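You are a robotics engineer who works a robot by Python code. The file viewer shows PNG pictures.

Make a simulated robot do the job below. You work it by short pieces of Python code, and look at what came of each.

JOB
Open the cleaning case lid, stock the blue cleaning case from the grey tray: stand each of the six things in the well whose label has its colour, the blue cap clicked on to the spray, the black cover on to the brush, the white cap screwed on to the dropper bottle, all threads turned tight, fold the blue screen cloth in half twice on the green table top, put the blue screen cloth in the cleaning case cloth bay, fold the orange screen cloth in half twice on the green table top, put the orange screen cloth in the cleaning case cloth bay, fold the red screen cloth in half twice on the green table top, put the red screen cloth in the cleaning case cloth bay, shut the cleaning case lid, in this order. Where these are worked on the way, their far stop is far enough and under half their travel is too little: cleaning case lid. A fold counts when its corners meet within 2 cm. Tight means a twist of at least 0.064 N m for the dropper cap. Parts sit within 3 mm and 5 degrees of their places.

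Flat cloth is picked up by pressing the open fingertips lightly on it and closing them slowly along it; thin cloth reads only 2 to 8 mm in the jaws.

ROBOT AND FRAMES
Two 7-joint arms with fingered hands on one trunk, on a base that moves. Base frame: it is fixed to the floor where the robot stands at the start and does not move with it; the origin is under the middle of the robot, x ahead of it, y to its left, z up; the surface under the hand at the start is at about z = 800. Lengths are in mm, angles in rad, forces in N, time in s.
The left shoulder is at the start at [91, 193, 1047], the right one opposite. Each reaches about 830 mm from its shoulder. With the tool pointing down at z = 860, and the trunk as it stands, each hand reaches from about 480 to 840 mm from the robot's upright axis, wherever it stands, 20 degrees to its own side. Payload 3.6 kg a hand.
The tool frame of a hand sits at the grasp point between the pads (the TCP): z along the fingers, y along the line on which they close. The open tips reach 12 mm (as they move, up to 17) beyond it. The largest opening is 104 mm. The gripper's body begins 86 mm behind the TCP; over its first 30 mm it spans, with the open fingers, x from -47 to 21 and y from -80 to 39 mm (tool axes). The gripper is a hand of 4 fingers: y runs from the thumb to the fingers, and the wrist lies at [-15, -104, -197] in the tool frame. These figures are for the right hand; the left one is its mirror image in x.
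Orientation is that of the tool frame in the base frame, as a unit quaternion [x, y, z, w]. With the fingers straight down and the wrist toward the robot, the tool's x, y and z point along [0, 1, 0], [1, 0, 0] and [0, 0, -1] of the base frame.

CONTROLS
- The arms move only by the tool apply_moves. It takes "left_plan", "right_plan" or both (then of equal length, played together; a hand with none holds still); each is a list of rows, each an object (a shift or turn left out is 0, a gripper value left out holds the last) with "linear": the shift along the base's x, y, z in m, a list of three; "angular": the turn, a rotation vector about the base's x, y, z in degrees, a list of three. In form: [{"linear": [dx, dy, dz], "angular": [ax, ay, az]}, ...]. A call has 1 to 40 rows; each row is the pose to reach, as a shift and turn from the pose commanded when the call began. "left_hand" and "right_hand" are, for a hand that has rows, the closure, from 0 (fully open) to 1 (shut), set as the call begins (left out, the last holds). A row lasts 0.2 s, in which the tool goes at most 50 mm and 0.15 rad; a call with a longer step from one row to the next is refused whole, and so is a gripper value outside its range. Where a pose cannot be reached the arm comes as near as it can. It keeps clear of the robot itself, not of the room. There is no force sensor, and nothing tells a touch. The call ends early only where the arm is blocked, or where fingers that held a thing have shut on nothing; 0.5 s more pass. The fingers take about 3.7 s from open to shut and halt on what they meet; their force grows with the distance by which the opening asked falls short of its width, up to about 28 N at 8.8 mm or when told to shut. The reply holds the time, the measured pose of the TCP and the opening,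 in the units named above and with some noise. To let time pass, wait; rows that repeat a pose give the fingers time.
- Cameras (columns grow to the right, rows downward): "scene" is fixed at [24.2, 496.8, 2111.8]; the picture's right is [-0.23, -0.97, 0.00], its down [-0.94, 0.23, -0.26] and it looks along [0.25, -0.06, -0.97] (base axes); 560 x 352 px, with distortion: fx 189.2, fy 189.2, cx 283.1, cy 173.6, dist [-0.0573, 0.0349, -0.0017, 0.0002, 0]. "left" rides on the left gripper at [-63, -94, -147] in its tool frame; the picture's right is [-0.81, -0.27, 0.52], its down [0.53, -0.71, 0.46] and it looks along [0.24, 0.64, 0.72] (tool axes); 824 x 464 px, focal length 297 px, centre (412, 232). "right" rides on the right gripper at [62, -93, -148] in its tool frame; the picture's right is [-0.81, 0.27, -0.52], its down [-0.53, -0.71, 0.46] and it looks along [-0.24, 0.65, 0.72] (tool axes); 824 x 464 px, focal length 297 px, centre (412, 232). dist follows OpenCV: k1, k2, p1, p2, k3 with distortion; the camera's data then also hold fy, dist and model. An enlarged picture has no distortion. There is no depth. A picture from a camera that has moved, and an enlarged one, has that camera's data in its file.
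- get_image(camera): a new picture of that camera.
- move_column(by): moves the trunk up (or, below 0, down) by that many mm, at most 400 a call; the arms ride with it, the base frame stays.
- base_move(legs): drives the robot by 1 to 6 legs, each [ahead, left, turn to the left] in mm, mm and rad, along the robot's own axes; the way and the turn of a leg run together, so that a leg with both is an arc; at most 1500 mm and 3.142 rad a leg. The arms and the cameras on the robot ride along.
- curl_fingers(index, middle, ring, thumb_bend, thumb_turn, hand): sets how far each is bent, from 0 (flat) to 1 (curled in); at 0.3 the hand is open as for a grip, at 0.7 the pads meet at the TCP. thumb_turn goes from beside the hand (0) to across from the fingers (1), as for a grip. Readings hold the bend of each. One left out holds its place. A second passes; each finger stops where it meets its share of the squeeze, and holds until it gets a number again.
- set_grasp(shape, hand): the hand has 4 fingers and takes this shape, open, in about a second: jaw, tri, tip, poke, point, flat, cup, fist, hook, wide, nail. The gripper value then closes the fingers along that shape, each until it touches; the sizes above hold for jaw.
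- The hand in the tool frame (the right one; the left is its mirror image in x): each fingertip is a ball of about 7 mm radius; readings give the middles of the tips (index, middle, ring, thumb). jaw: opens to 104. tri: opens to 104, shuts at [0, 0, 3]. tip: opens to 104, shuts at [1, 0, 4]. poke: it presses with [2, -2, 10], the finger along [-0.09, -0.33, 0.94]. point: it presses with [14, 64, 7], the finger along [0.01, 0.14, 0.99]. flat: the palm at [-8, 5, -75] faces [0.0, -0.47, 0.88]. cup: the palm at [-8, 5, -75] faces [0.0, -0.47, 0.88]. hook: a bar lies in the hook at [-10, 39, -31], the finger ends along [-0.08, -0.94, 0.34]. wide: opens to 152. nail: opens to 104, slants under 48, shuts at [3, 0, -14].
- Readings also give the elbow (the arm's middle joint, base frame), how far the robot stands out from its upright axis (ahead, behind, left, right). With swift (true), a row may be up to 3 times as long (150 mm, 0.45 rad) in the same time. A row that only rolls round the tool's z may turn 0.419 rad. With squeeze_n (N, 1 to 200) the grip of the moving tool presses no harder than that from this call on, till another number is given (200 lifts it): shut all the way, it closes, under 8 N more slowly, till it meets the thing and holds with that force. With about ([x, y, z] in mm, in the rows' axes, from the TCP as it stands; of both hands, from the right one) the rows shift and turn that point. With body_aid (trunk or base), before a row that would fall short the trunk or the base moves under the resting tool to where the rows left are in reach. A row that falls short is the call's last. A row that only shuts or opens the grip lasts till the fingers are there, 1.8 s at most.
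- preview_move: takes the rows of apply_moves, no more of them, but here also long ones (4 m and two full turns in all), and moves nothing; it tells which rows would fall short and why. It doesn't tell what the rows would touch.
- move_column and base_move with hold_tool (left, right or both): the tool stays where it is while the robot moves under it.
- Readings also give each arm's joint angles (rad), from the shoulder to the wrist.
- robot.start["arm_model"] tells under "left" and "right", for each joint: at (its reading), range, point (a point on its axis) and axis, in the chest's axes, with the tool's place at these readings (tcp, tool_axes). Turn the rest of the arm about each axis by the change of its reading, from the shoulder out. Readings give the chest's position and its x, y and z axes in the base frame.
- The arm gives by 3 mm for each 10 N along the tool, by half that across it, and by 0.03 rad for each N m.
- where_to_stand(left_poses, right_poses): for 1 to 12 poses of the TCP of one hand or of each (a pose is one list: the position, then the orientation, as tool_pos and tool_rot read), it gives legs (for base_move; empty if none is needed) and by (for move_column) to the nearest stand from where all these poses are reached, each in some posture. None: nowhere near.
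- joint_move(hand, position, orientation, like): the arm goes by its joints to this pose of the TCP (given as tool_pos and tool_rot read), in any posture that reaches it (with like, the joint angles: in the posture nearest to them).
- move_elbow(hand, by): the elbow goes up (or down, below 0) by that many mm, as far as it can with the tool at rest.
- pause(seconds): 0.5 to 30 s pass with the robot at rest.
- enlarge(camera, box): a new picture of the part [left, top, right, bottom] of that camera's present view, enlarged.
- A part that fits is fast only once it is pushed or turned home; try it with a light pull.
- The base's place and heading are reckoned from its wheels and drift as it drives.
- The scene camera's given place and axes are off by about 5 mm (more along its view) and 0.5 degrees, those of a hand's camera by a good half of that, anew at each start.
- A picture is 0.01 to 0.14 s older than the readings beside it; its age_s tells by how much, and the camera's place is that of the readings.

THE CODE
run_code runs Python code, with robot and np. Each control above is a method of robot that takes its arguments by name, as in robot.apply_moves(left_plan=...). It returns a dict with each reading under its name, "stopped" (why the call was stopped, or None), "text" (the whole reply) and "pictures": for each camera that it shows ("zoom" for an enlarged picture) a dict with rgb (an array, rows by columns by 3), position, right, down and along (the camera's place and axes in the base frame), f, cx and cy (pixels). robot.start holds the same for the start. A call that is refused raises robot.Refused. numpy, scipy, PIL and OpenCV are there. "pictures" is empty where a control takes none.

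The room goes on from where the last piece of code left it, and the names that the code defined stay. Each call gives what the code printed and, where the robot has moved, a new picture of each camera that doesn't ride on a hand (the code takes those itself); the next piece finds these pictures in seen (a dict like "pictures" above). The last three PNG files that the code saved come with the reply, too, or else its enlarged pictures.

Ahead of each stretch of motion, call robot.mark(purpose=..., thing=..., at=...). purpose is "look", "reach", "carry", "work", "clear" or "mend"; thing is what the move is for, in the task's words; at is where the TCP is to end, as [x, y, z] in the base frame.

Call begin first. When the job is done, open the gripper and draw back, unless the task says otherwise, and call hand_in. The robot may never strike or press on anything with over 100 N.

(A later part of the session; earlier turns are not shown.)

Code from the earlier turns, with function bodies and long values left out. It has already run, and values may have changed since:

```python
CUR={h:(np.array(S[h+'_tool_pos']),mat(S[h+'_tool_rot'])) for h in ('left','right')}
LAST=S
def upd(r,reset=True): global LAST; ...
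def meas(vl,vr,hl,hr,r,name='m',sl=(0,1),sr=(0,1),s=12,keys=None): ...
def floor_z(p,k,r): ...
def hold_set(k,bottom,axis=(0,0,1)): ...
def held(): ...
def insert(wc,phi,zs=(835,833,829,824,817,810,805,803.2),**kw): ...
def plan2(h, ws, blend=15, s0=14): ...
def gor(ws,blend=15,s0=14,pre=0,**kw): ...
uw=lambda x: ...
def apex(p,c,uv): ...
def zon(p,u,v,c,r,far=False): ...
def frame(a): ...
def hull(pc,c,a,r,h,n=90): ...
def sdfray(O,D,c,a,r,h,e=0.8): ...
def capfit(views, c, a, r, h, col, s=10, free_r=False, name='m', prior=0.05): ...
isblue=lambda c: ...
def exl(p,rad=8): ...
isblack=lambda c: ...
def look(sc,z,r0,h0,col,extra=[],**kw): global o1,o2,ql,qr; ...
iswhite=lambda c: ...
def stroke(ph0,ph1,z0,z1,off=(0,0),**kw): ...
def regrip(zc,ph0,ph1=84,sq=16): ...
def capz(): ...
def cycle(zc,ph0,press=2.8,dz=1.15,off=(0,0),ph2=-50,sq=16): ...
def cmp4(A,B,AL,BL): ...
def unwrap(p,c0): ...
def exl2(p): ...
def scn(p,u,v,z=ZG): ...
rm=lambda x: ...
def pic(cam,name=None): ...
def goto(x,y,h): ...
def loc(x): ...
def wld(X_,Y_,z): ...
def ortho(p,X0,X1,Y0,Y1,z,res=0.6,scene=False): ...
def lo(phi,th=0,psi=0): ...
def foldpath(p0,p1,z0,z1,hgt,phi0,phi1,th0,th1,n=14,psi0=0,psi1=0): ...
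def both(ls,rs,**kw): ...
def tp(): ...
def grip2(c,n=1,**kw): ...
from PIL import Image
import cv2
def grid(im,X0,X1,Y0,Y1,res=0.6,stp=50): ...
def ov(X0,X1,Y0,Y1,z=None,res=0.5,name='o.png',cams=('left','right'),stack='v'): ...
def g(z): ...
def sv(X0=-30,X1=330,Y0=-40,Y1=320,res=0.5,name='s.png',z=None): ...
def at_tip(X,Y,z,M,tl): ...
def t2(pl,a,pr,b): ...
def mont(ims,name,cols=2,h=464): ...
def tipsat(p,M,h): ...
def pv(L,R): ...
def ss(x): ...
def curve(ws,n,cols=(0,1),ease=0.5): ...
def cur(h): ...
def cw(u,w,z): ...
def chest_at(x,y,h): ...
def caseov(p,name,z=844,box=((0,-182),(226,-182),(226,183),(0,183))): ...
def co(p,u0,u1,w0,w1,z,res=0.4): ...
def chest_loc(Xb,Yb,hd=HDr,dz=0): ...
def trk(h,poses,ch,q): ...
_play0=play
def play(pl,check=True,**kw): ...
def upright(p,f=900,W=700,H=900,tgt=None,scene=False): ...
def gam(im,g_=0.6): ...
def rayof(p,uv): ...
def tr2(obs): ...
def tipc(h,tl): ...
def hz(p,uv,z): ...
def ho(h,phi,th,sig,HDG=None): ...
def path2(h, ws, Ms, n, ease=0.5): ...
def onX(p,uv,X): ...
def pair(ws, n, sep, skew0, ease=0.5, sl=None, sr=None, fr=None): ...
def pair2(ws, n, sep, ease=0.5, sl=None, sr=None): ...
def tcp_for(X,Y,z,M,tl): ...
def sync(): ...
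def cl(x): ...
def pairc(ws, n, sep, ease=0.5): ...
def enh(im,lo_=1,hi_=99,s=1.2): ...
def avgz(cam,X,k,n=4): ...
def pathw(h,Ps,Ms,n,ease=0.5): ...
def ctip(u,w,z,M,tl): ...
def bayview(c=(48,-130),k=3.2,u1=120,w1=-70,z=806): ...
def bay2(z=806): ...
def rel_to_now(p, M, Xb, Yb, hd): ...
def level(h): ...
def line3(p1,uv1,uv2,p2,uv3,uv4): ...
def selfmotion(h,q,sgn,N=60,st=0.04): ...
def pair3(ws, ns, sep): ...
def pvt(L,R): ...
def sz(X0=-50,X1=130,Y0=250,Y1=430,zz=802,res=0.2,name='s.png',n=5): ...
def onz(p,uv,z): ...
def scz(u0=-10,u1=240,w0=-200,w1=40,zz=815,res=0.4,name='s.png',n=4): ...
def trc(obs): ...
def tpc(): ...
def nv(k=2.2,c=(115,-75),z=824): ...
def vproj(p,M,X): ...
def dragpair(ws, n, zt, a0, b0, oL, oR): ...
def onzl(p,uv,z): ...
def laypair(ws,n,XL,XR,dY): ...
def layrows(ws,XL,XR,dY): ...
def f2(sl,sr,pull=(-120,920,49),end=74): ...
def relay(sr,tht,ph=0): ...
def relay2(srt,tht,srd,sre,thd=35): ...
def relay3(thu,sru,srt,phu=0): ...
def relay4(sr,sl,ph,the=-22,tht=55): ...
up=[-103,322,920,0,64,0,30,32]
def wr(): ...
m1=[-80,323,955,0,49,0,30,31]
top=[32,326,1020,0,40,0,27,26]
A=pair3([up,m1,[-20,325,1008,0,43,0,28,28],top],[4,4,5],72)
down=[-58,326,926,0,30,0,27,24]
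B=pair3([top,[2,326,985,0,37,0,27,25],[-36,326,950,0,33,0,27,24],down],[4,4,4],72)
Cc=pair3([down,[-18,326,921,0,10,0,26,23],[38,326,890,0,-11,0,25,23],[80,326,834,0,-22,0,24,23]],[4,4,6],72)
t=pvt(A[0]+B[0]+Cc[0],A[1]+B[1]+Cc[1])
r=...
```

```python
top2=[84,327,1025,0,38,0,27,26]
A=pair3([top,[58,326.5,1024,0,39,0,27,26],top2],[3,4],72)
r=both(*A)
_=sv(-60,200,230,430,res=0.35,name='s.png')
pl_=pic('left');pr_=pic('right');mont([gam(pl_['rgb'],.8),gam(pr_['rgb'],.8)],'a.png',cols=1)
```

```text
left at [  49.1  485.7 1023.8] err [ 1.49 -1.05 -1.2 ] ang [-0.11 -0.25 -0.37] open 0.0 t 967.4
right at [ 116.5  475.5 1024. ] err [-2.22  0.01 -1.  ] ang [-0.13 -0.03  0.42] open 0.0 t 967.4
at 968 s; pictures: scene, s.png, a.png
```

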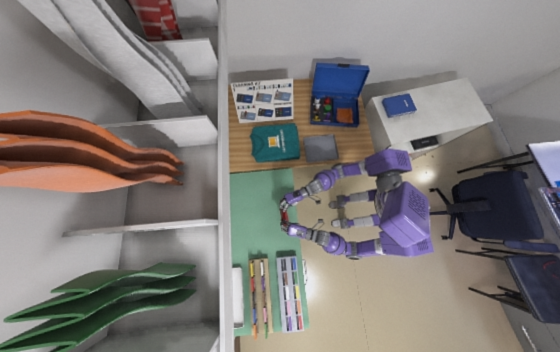

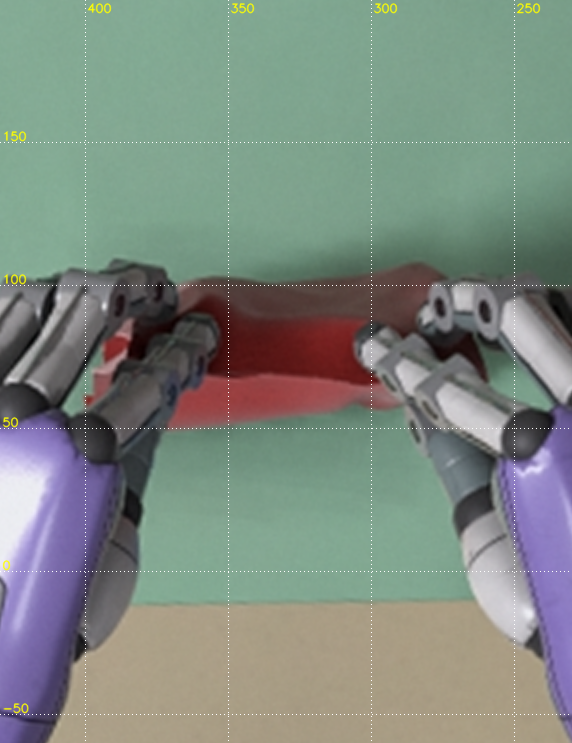

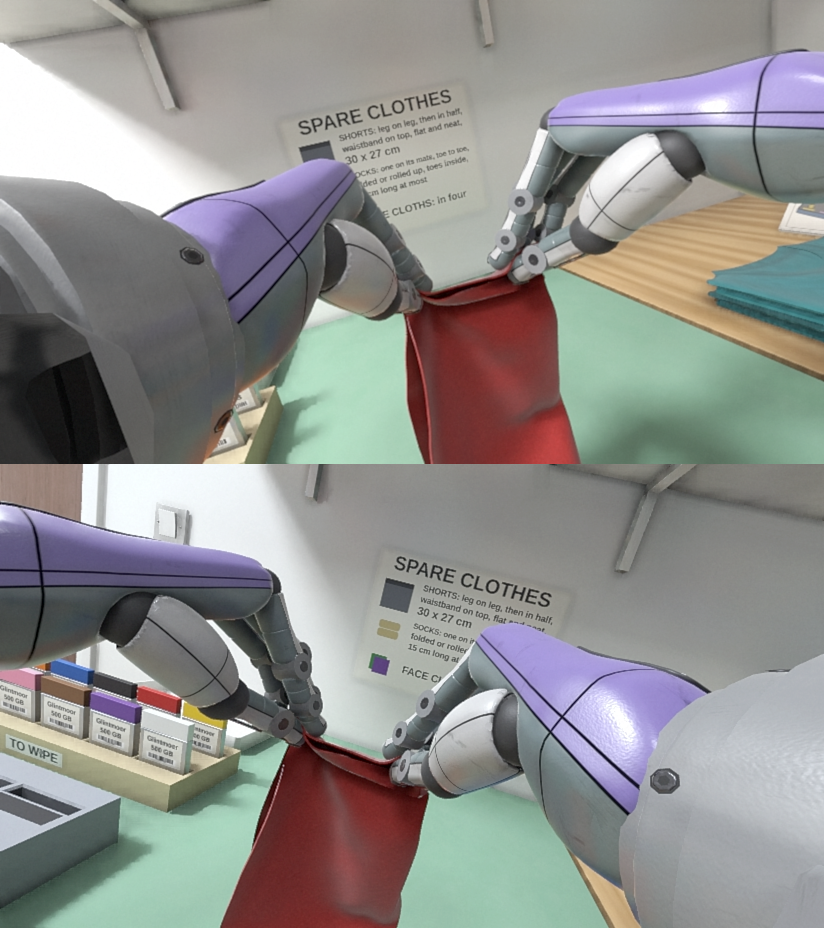

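```python
top3=[150,322,1054,0,38,0,27,26]
A=pair3([top2,[100,325,1050,0,38,0,27,26],top3],[3,4],72)
def rows3(ws,sep):
    L=[];R=[]
    for w in ws:
        l,r_=pair3([w,w],[1],sep);L+=l;R+=r_
    return L,R
S=rows3([[102,322,1038,0,37,0,27,26],[40,322,1004,0,36,0,27,25],[0,322,976,0,35,0,27,25],[-12,322,967,0,34,0,27,25]],72)
print(pvt(A[0]+S[0],A[1]+S[1]))
r=both(*A);r=robot.pause(seconds=0.5)
robot.mark(purpose='work',thing='red screen cloth',at=[float(v) for v in S[1][-1][0]])
r=_play0({'left':S[0],'right':S[1]},False,swift=True);wr();print(r['left_fingertips'],r['right_fingertips'])
_=sv(-60,200,230,430,res=0.35,name='s.png')
pl_=pic('left');pr_=pic('right');mont([gam(pl_['rgb'],.8),gam(pr_['rgb'],.8)],'a.png',cols=1)
```

```text
every row is in reach
left at [  65.   550.4 1052.8] err [ 2.13 -0.76 -1.2 ] ang [-0.11 -0.25 -0.37] open 0.0 t 969.7
right at [ 132.2  539.6 1052.9] err [-1.79 -0.29 -1.1 ] ang [-0.13 -0.03  0.42] open 0.0 t 969.7
left at [ 39.3 390.9 966. ] err [ 1.77 -0.25 -1.  ] ang [-0.21  0.03 -0.05] open 0.0 t 971.5
right at [107.  380.3 966.7] err [-1.64  0.41 -0.3 ] ang [0.27 0.23 0.04] open 0.0 t 971.5
left el [-400.  590.] 894.0 [0.532, 0.286, -0.367, 2.292, 0.112, -0.937, 0.614] lat -0.10 vert -0.93
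right el [-394.   46.] 897.0 [0.571, 0.302, -0.442, 2.285, 0.033, -0.956, 0.682] lat -0.03 vert -0.96
[[-2.6, 2.8, 4.1], [12.1, 10.2, 6.7], [27.1, 4.1, -1.4], [8.2, -3.1, 1.9]] [[10.2, 0.8, 3.6], [-11.1, 2.7, 3.8], [-28.1, -0.2, -1.0], [-0.7, -7.1, 3.8]]
at 972 s; pictures: scene, s.png, a.png
```

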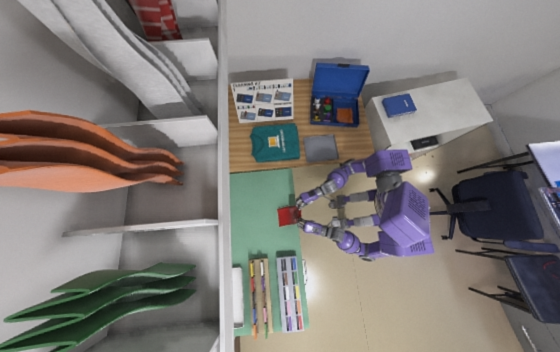

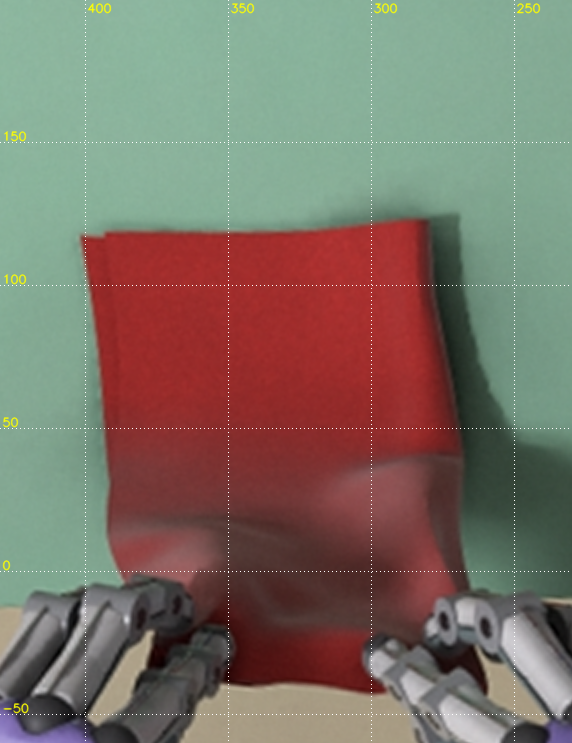

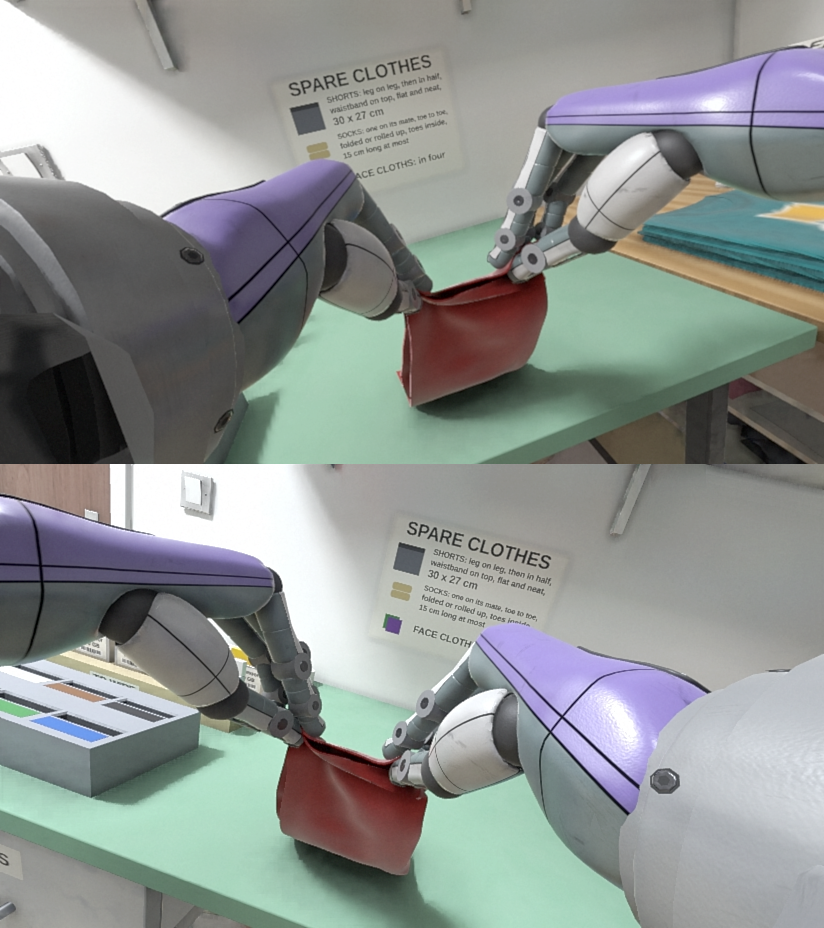

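```python
p0_=[-12,322,967,0,34,0,27,25];p1_=[-44,324,966,0,35,0,28,26]
L,R=pair3([p0_,p1_],[6],72)
r=both(L,R);wr()
_=sz(-60,130,240,430,801,0.25)
```

```text
left at [ 32.  359.2 965.2] err [ 1.45 -0.66 -0.8 ] ang [-0.   -0.12 -0.01] open 0.0 t 973.4
right at [ 99.6 348.9 965.3] err [-2.06  0.31 -0.7 ] ang [-0.12  0.34  0.07] open 0.0 t 973.4
left el [-435.  597.] 892.1 [0.415, 0.307, -0.358, 2.388, 0.086, -0.894, 0.62] lat -0.08 vert -0.89
right el [-425.   43.] 893.0 [0.468, 0.312, -0.447, 2.377, -0.009, -0.939, 0.689] lat 0.01 vert -0.94
at 973 s; pictures: scene, s.png
```

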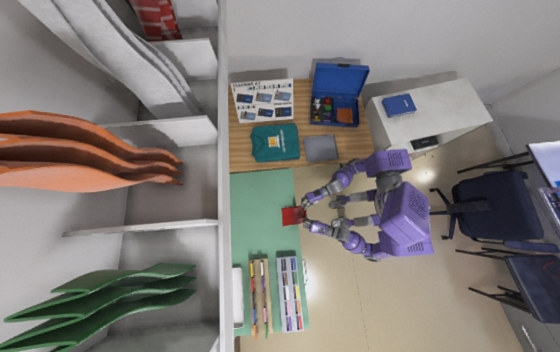

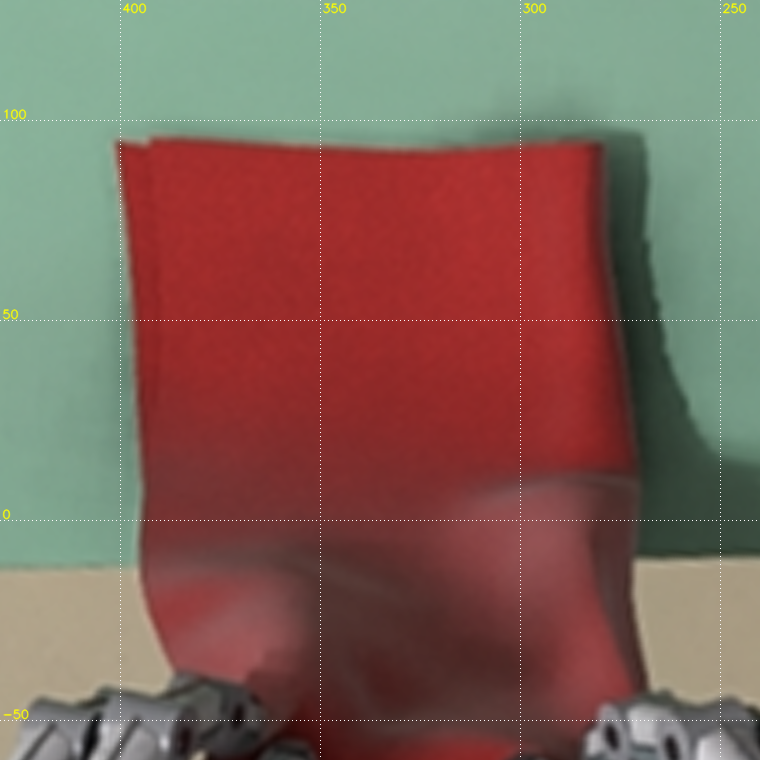

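```python
ws=[p1_,[-55,324,963,0,35,0,28,26],[-66,325,935,0,33,0,28,25],[-20,328,922,0,11,0,26,24],[36,331,890,0,-11,-1,25,23],[75,332.5,833,0,-22,-3,24,23]]
L,R=pair3(ws,[3,4,6,5,6],72)
t=pvt(L,R);print(t)
robot.mark(purpose='work',thing='red screen cloth',at=[float(v) for v in R[-1][0]])
r=both(L,R);wr();print(r['left_fingertips'],r['right_fingertips'])
P=ov(-60,140,240,440,z=802,res=0.35,name='o.png',stack='h')
a=avgz('left',wld(70,350,808),2.4,2);b=avgz('right',wld(70,340,808),2.4,2);mont([gam(a['rgb'],.7),gam(b['rgb'],.7)],'a.png',cols=1)
```

```text
every row is in reach
left at [ 42.8 479.2 832.6] err [ 1.69 -1.38 -0.4 ] ang [-0.27 -0.35  0.11] open 0.0 t 978.9
right at [109.3 465.4 832.3] err [-2.24 -0.21 -0.7 ] ang [-0.08  0.15  0.04] open 0.0 t 978.9
left el [-224.  558.] 983.0 [1.194, 0.195, -0.478, 1.229, 0.672, -1.429, 0.618] lat -0.89 vert -1.12
right el [-221.   95.] 988.0 [1.225, 0.148, -0.555, 1.201, 0.654, -1.414, 0.665] lat -0.86 vert -1.12
[[-2.6, 2.8, 4.1], [12.1, 10.2, 6.7], [27.1, 4.1, -1.4], [8.2, -3.1, 1.9]] [[10.2, 0.8, 3.6], [-11.1, 2.7, 3.8], [-28.1, -0.2, -1.0], [-0.7, -7.1, 3.8]]
at 981 s; pictures: scene, o.png, a.png
```

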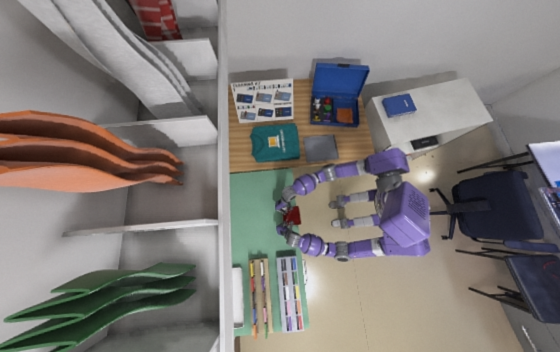

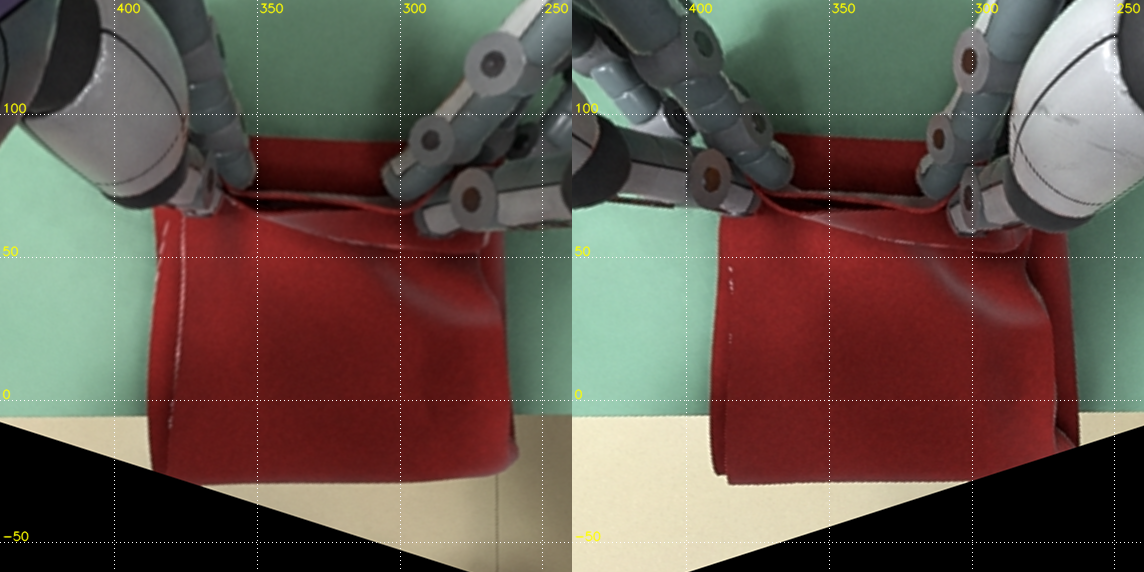

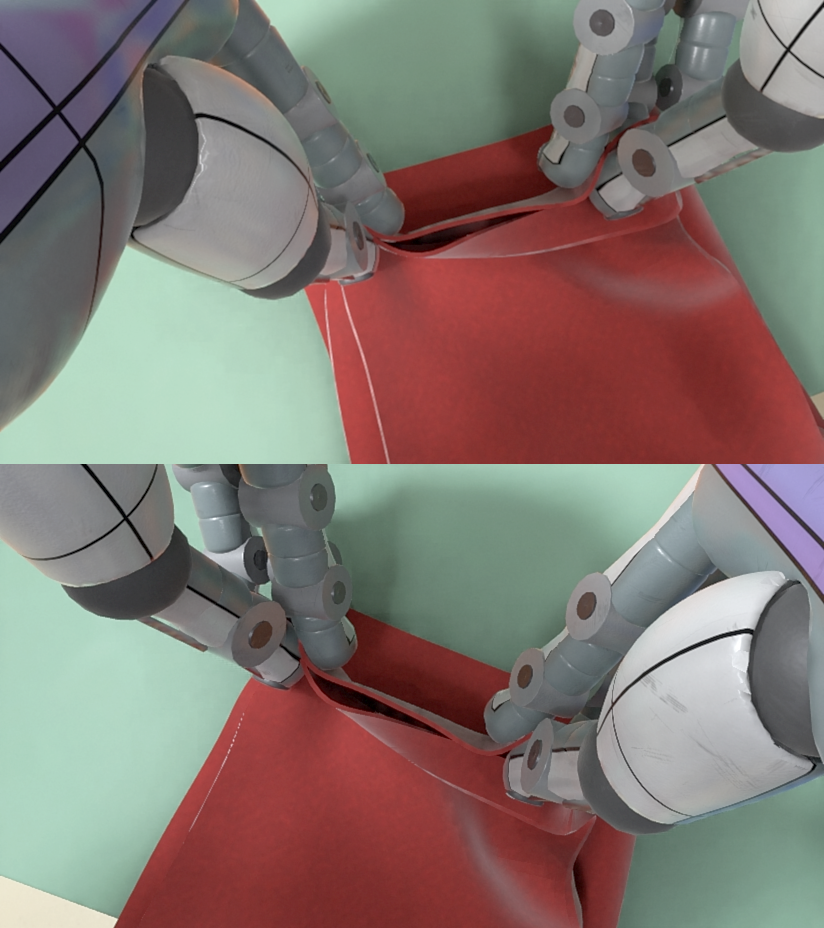

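```python
L,R=pair3([ws[-1],[79,334,826.5,0,-22,-3.5,24,23]],[2],72)
r=both(L,R)
robot.mark(purpose='clear',thing='red screen cloth',at=wld(90,298,848).tolist())
L,R=pair3([[79,334,826.5,0,-22,-3.5,24,23],[90,334,831,0,-19,-3.5,24,23],[92,334,848,0,-12,-3,24,23]],[6,3],72)
r=both(L,R,left_hand=0.6,right_hand=0.6)
P=ov(-60,140,240,440,z=803,res=0.35,name='o.png',stack='h')
a=avgz('left',wld(80,375,805),3.2,2);b=avgz('right',wld(80,360,805),3,2);mont([gam(a['rgb'],.7),gam(b['rgb'],.7)],'a.png',cols=1)
```

```text
left at [ 41.9 483.8 826.1] err [ 1.58 -1.27 -0.4 ] ang [-0.24 -0.11  0.07] open 0.0 t 986.0
right at [108.1 469.3 826.2] err [-2.52 -0.18 -0.3 ] ang [-0.08  0.15  0.04] open 0.0 t 986.0
left at [ 43.3 498.2 847.6] err [ 1.01  0.6  -0.4 ] ang [-0.14 -0.08  0.17] open 42.4 t 988.9
right at [113.  482.5 847.8] err [ 0.28 -0.13 -0.2 ] ang [-0.17  0.17 -0.07] open 42.9 t 988.9
at 989 s; pictures: scene, o.png, a.png
```

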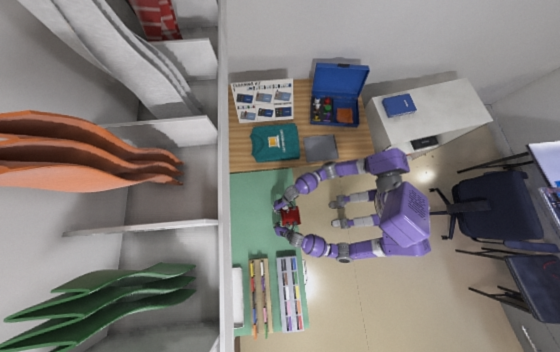

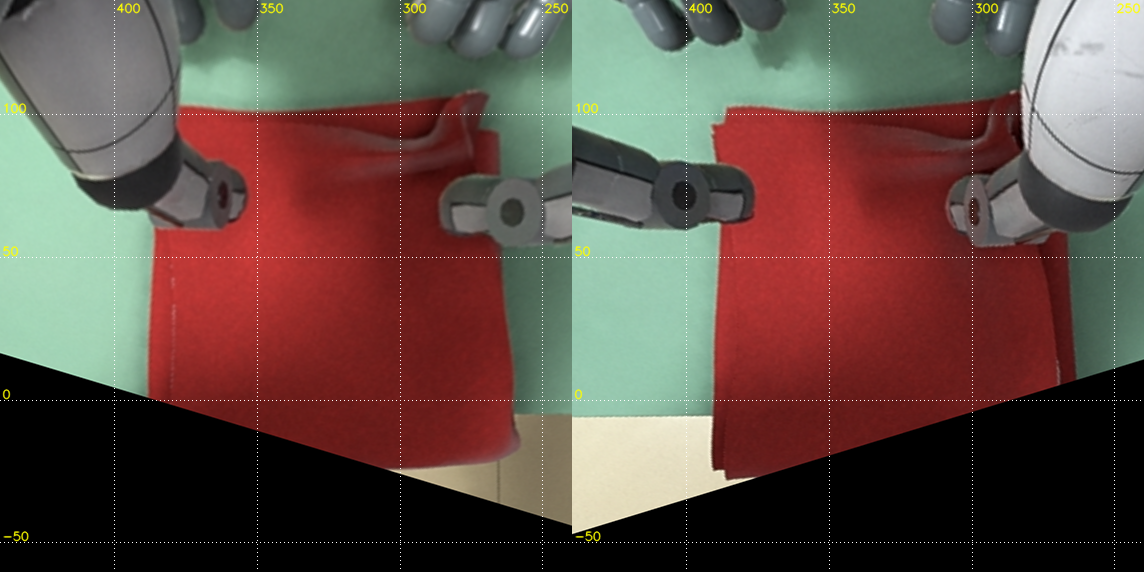

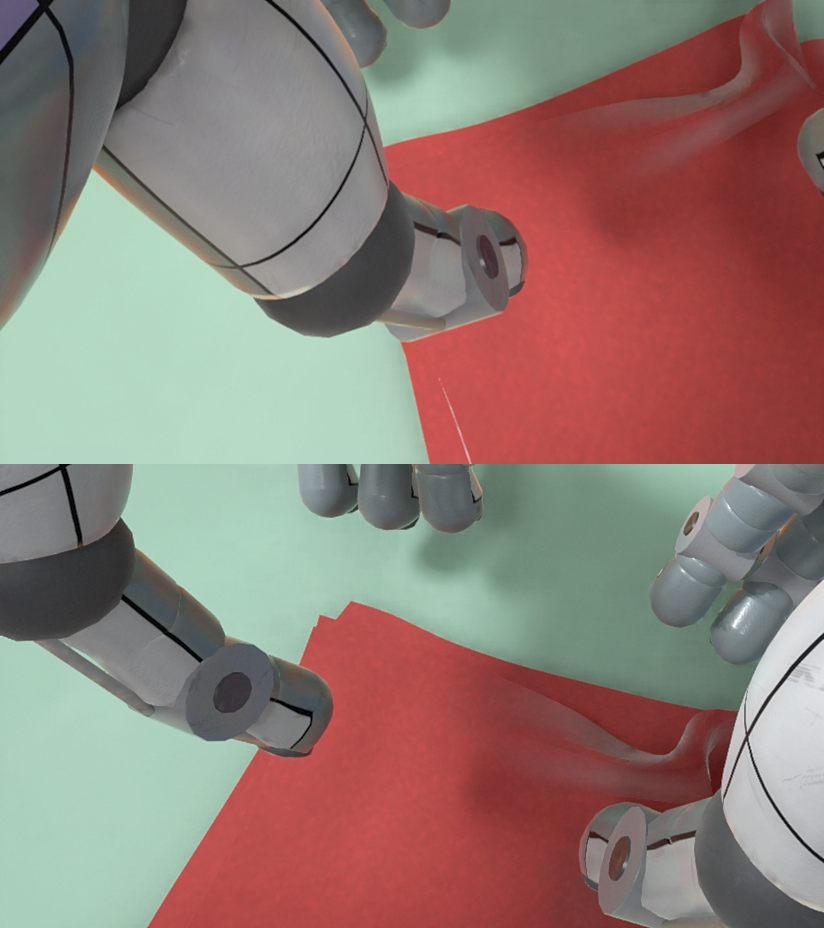

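```python
b=avgz('right',wld(92,382,803),6,8)
im=b['rgb'].astype(np.float32);sub=im[130:330,300:600]
g_=sub[...,0];m=(sub[...,0]>sub[...,1]+30)
lo_,hi_=np.percentile(g_[m],[1,99.5]);e=np.clip((g_-lo_)/(hi_-lo_),0,1)*255
Image.fromarray(np.vstack([cv2.resize(sub.astype(np.uint8),None,fx=2.7,fy=2.7,interpolation=cv2.INTER_CUBIC),cv2.resize(np.dstack([e]*3).astype(np.uint8),None,fx=2.7,fy=2.7,interpolation=cv2.INTER_CUBIC)])).save('a.png')
```

```text
at 989 s; pictures: a.png
```

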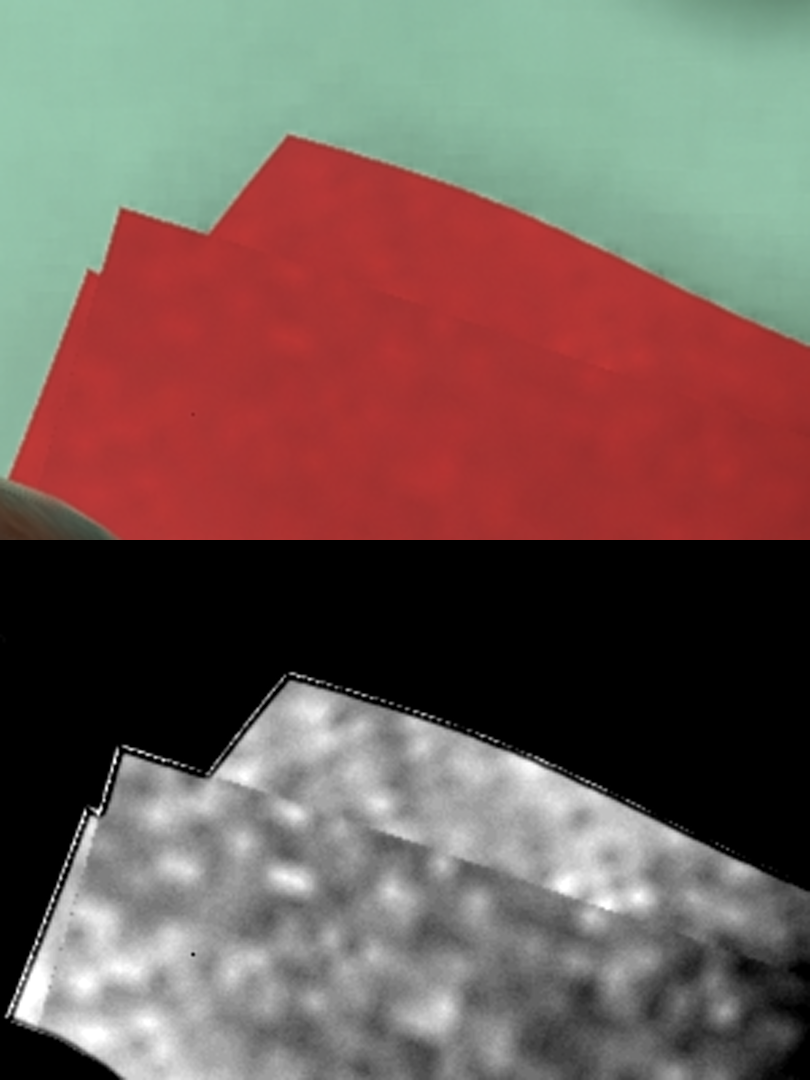

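```python
robot.mark(purpose='reach',thing='red screen cloth',at=wld(-34,295,805).tolist())
ws=[[92,334,848,0,-12,-3,24,23],[70,333,872,0,5,-2,26,25],[0,331,880,0,35,-1,28,28],[-60,329,850,0,60,0,29,29],[-58,328,806,0,73,0,28,26],[-34,328,805,0,74,0,28,24]]
L,R=pair3(ws,[3,5,5,4,3],70)
La,Ra=pair3([ws[-1],[-15,328,807.5,0,74,0,28,24],[-14,329,890,0,60,0,29,25],[-40,330,975,0,48,0,29,24],[60,330,900,0,10,0,23,23]],[2,4,4,5],68)
print(pvt(L+La,R+Ra))
r=both(L,R,left_hand=0.5,right_hand=0.5);tp();wr()
a=avgz('left',wld(-18,310,805),3,2);b=avgz('right',wld(-18,340,805),3,2);mont([gam(a['rgb'],.7),gam(b['rgb'],.7)],'a.png',cols=1)
_=sz(-60,130,240,430,802,0.22)
```

```text
every row is in reach
left at [ 29.8 371.1 805.8] err [0.65 0.9  0.8 ] ang [-0.21 -0.15 -0.03] open 50.7 t 993.4
right at [ 98.3 358.9 804.5] err [ 0.01 -0.35 -0.5 ] ang [-0.26 -0.1   0.04] open 50.4 t 993.4
left [[-23.7, 356.0, 838.3], [-15.0, 370.7, 834.7], [-39.3, 360.6, 772.0]]
right [[-24.2, 300.6, 835.5], [-16.6, 284.8, 834.3], [-41.5, 293.6, 771.7]]
left el [-474.  528.] 882.0 [0.29, 0.072, -0.232, 1.382, -0.202, 0.777, 0.384] lat -0.16 vert 0.76
right el [-483.  140.] 882.0 [0.271, -0.023, -0.213, 1.384, -0.253, 0.754, 0.312] lat -0.19 vert 0.73
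at 993 s; pictures: scene, a.png, s.png
```

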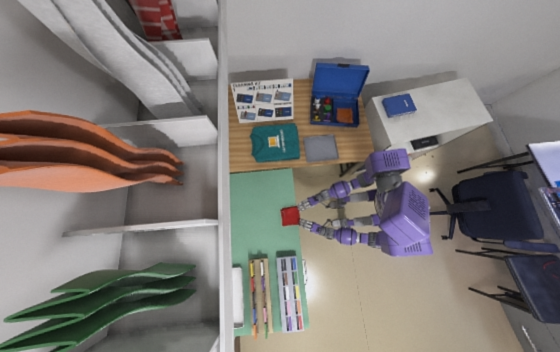

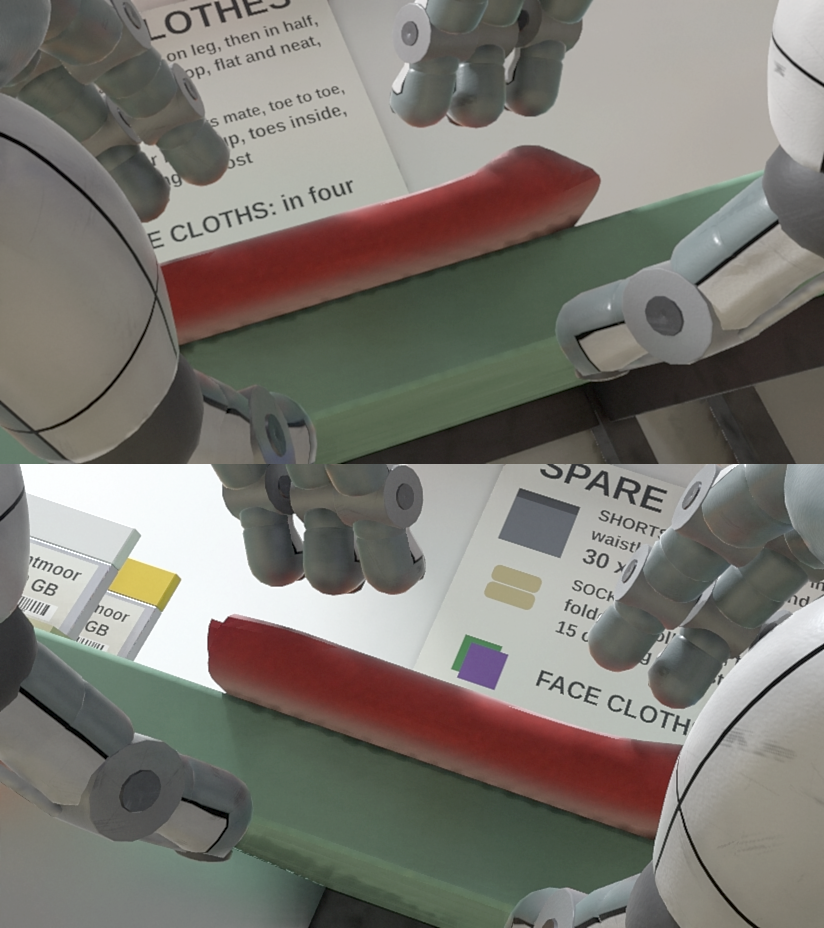

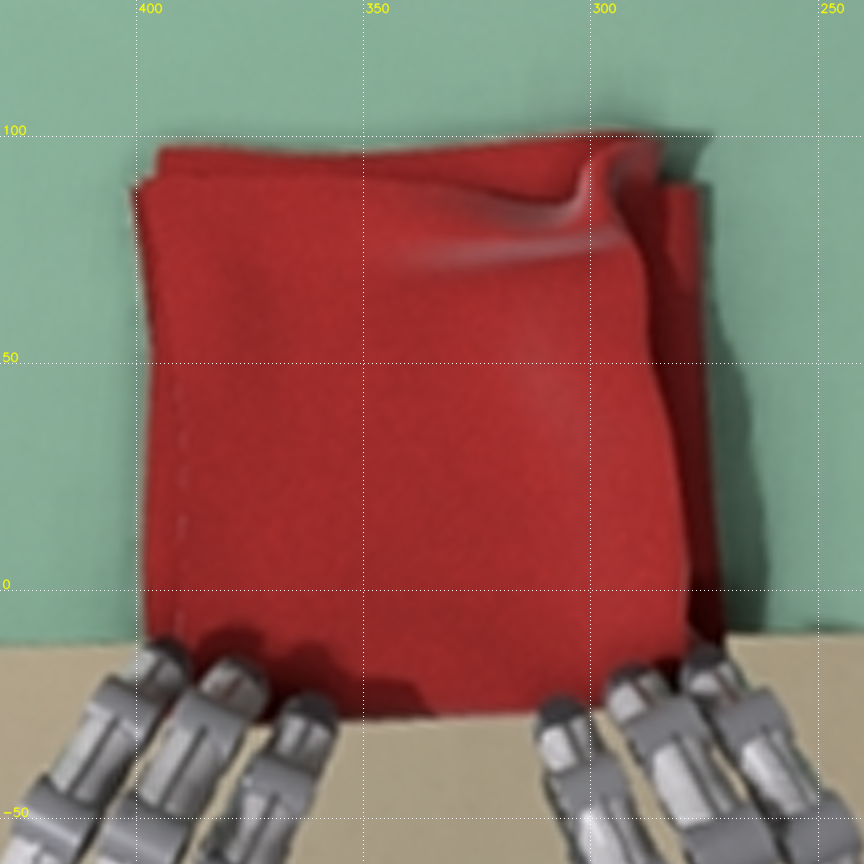

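```python
ML=ho('left',0,74,28);MR=ho('right',0,74,24)
xs=[(-28,806),(-21,807),(-17,807.5),(-15,807.5)]
r=both([(wld(x-1,362,z),ML) for x,z in xs],[(wld(x,296,z),MR) for x,z in xs])
robot.mark(purpose='work',thing='red screen cloth',at=[float(v) for v in wld(-15,296,808.5)])
zs_=[807.5]*3+[808]*2+[808.5]*5
r=both([(wld(-16,362,z),ML) for z in zs_],[(wld(-15,296,z),MR) for z in zs_],left_hand=1.0,right_hand=1.0,squeeze_n=16)
tp();print(LAST['left_fingertips'],LAST['right_fingertips'])
a=avgz('left',wld(-15,305,803),2.7,2);b=avgz('right',wld(-15,355,803),2.7,2);mont([gam(a['rgb'],.7),gam(b['rgb'],.7)],'a.png',cols=1)
_=sz(-60,130,240,430,802,0.22)
```

```text
left at [ 33.3 387.8 807.2] err [ 0.35 -0.03 -0.3 ] ang [-0.18 -0.06  0.04] open 50.7 t 994.6
right at [ 98.1 378.4 807.3] err [-0.2  -0.09 -0.2 ] ang [-0.26 -0.1   0.04] open 50.4 t 994.6
left at [ 35.1 386.5 809.7] err [ 2.15 -1.33  1.2 ] ang [-0.11 -0.11 -0.14] open 0.0 t 999.4
right at [ 97.5 377.7 809.7] err [-0.8  -0.79  1.2 ] ang [-0.08 -0.24  0.06] open 0.0 t 999.4
left [[-12.8, 356.0, 814.1], [-6.8, 367.0, 812.5], [-15.4, 359.0, 798.9]]
right [[-11.8, 301.4, 812.3], [-6.3, 287.9, 811.6], [-15.0, 298.7, 797.5]]
[[-1.9, 5.4, 4.2], [10.7, 5.5, 4.5], [27.6, 3.9, 0.4], [1.6, -9.9, 4.3]] [[3.0, 3.7, 4.9], [-11.6, 4.5, 4.4], [-27.6, 3.2, 1.1], [0.2, -11.5, 4.7]]
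at 999 s; pictures: scene, a.png, s.png
```

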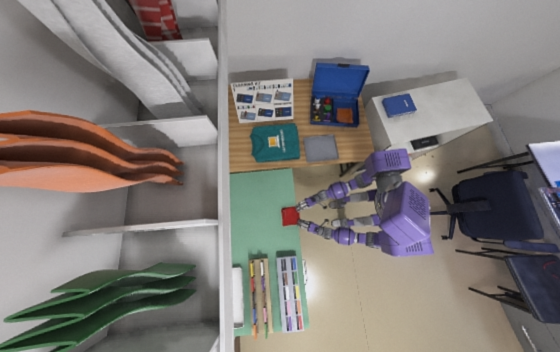

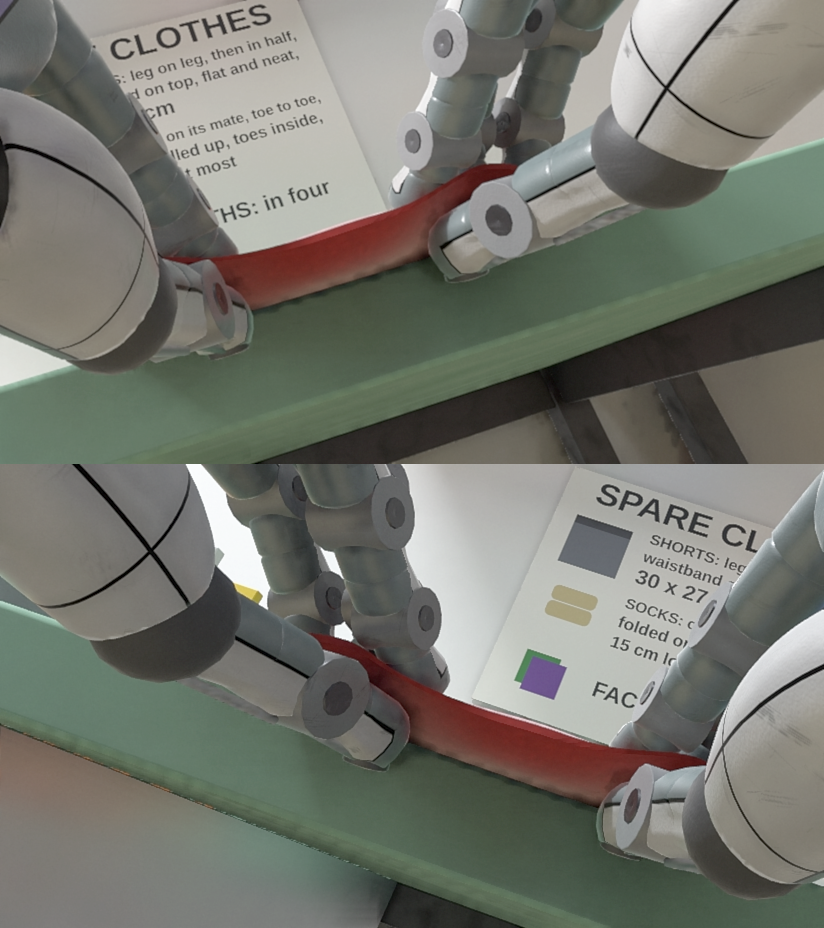

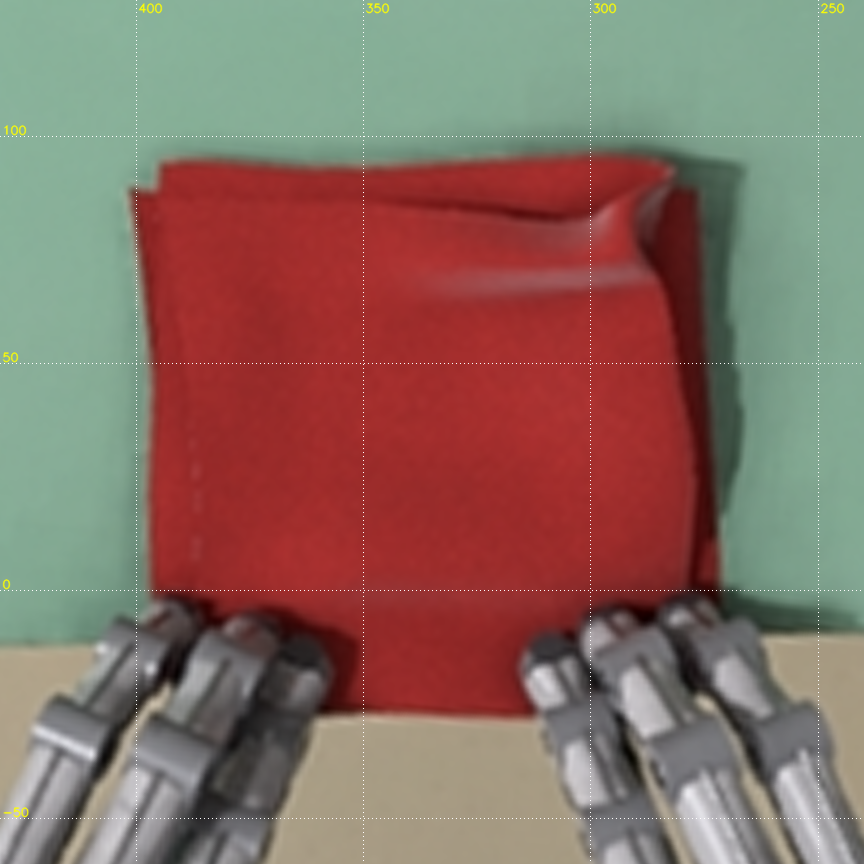

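```python
L,R=pair3([[-15.5,329,808.5,0,74,0.9,28,24],[-15.5,329,830,0,71,0.9,28,24],[-13,329,890,0,60,0.5,29,24.5],[-40,329,975,0,48,0,29,24]],[3,4,6],66)
La,Ra=pair3([[-40,329,975,0,48,0,29,24],[180,329,960,0,42,0,25,22],[70,329,860,0,20,0,23,22]],[6,6],66)
print(pvt(L+La,R+Ra))
robot.mark(purpose='carry',thing='red screen cloth',at=[float(v) for v in cw(75,-110,860)])
r=both(L,R);wr();print(LAST['left_fingertips'],LAST['right_fingertips'])
pl=pic('left');pr=pic('right');mont([gam(pl['rgb'],.8),gam(pr['rgb'],.8)],'a.png',cols=1)
```

```text
every row is in reach
left at [ 30.6 364.  974.1] err [ 1.4  -0.12 -0.9 ] ang [-0.16  0.06  0.24] open 0.0 t 1002.4
right at [ 93.6 353.4 974. ] err [-0.79 -0.4  -1.  ] ang [-0.1   0.03 -0.12] open 0.0 t 1002.4
left el [-459.  611.] 896.0 [0.335, 0.354, -0.375, 2.335, -0.075, -0.552, 0.675] lat 0.04 vert -0.55
right el [-469.   82.] 884.0 [0.326, 0.185, -0.417, 2.332, -0.164, -0.63, 0.529] lat 0.10 vert -0.62
[[-2.7, 4.2, 4.8], [10.7, 5.5, 4.5], [26.4, -0.2, -0.9], [1.6, -9.9, 4.3]] [[4.7, 4.2, 5.1], [-11.0, 2.8, 4.4], [-26.9, -0.4, -1.4], [0.2, -11.5, 4.7]]
at 1003 s; pictures: scene, a.png
```

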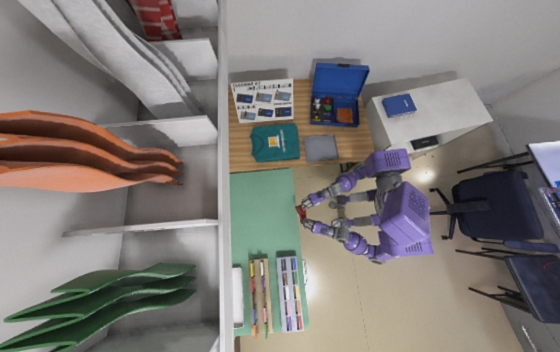

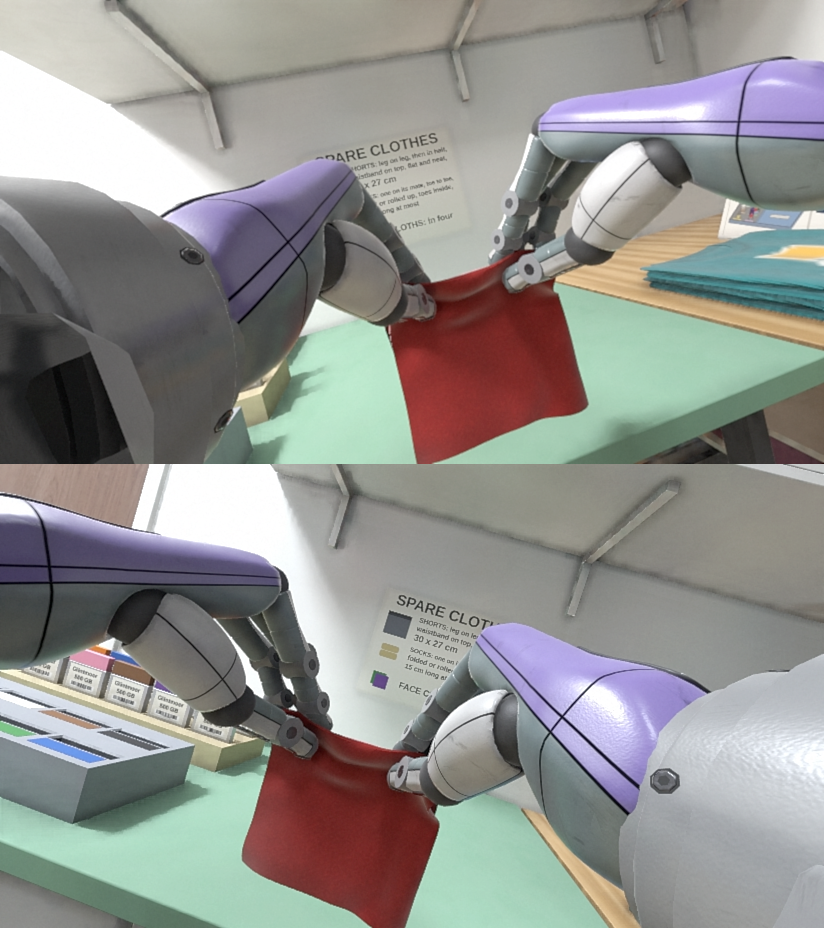

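```python
SYNCREF={h:pic(h) for h in ('left','right')}
r=goto(*cw(-514,-80,0)[:2],np.radians(-18.3))
sync();print(cl(CUR['left'][0]),cl(CUR['right'][0]))
pl=pic('left');pr=pic('right');mont([pl['rgb'],pr['rgb']],'a.png',cols=1)
a=co(pl,-40,260,-220,220,844,0.6);b=co(pr,-40,260,-220,220,844,0.6)
Image.fromarray(np.vstack([a,b])).save('o.png')
```

```text
base [140.9, 20.6, -0.333] None [183.2, 6.6, 1202.0] [0.8489, -0.296, -0.438] t 1008.4
left moved since [ 0.6  0.  -0.6]
right moved since [ 0.9 -0.3 -0.5]
[-28.29 -55.48 973.83] [ -30.17 -119.61  974.12]
at 1009 s; pictures: scene, a.png, o.png
```

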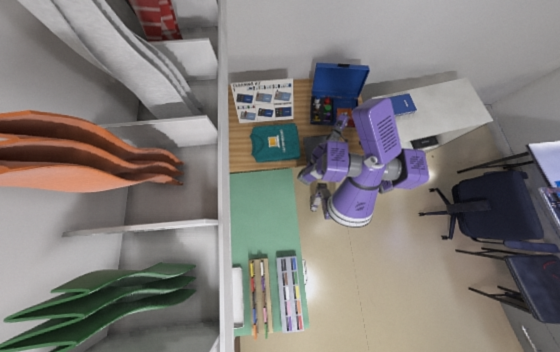

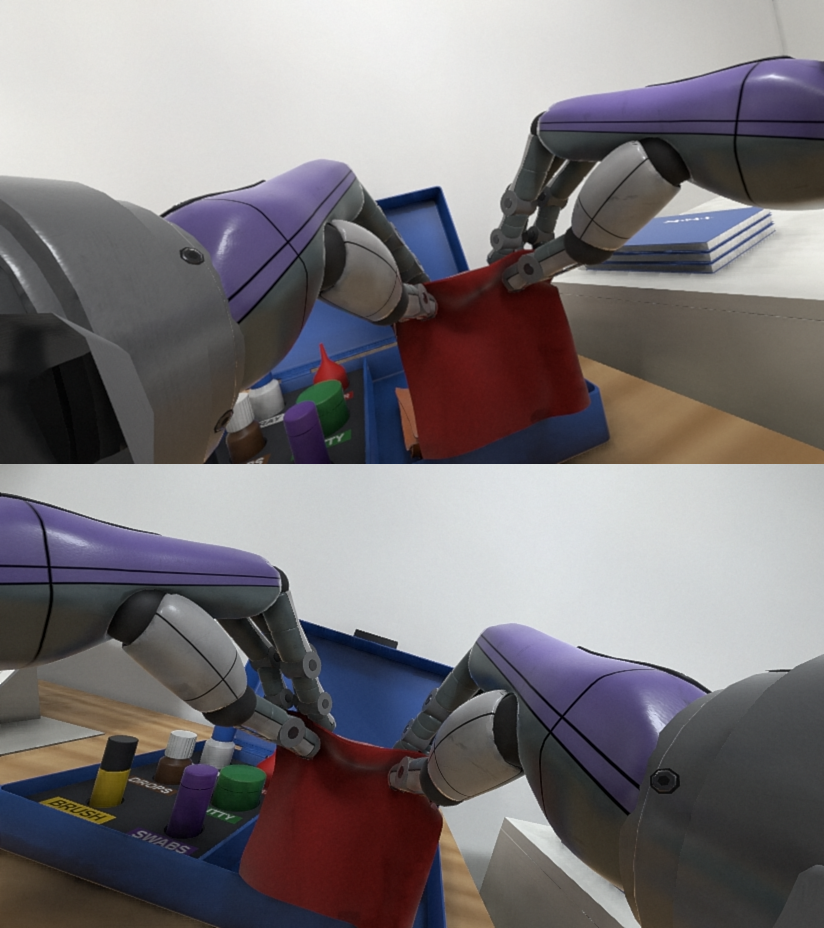

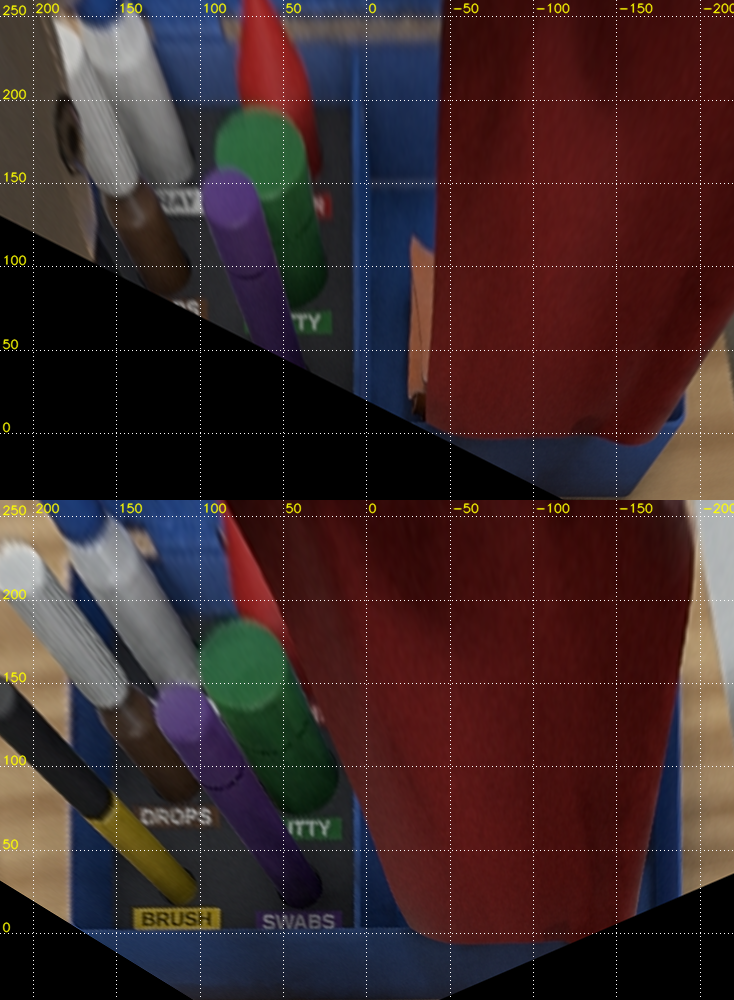

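```python
ws=[[-29.2,-87.5,974,48,29,24,-1.7],[40,-84,976,45,27,23,-0.5],[130,-81,971,43,25,22,0],[175,-80,958,42,25,21,0],[190,-80,940,42,25,21,0]]
L,R=pairc(ws,14,65)
ws2=[[190,-80,940,42,25,21,0],[176,-80,920,43,25,21,0],[148,-80,911,44,25,21,0],[122,-80,897,45,25,21,0],[102,-80,877,40,25,21,0],[85,-80,858,25,23,21,0]]
L2,R2=pairc(ws2,18,65)
print(pvt(L+L2,R+R2))
r=both(L,R);wr()
pl=pic('left');pr=pic('right');mont([gam(pl['rgb'],.8),gam(pr['rgb'],.8)],'a.png',cols=1)
_=scz()
```

```text
every row is in reach
left at [ 816.3 -150.   940.2] err [-0.34 -0.41  0.2 ] ang [ 0.09 -0.22 -0.13] open 0.0 t 1012.9
right at [ 797.4 -211.5  940.9] err [-0.2   0.23  0.9 ] ang [ 0.04 -0.35  0.24] open 0.0 t 1012.9
left el [-147.  -80.] 941.0 [0.969, 0.26, -0.457, 1.506, 0.145, -0.442, 0.614] lat -0.06 vert -0.44
right el [-627.   -8.] 944.1 [1.016, 0.15, -0.517, 1.447, 0.021, -0.476, 0.639] lat -0.01 vert -0.48
at 1014 s; pictures: scene, a.png, s.png
```

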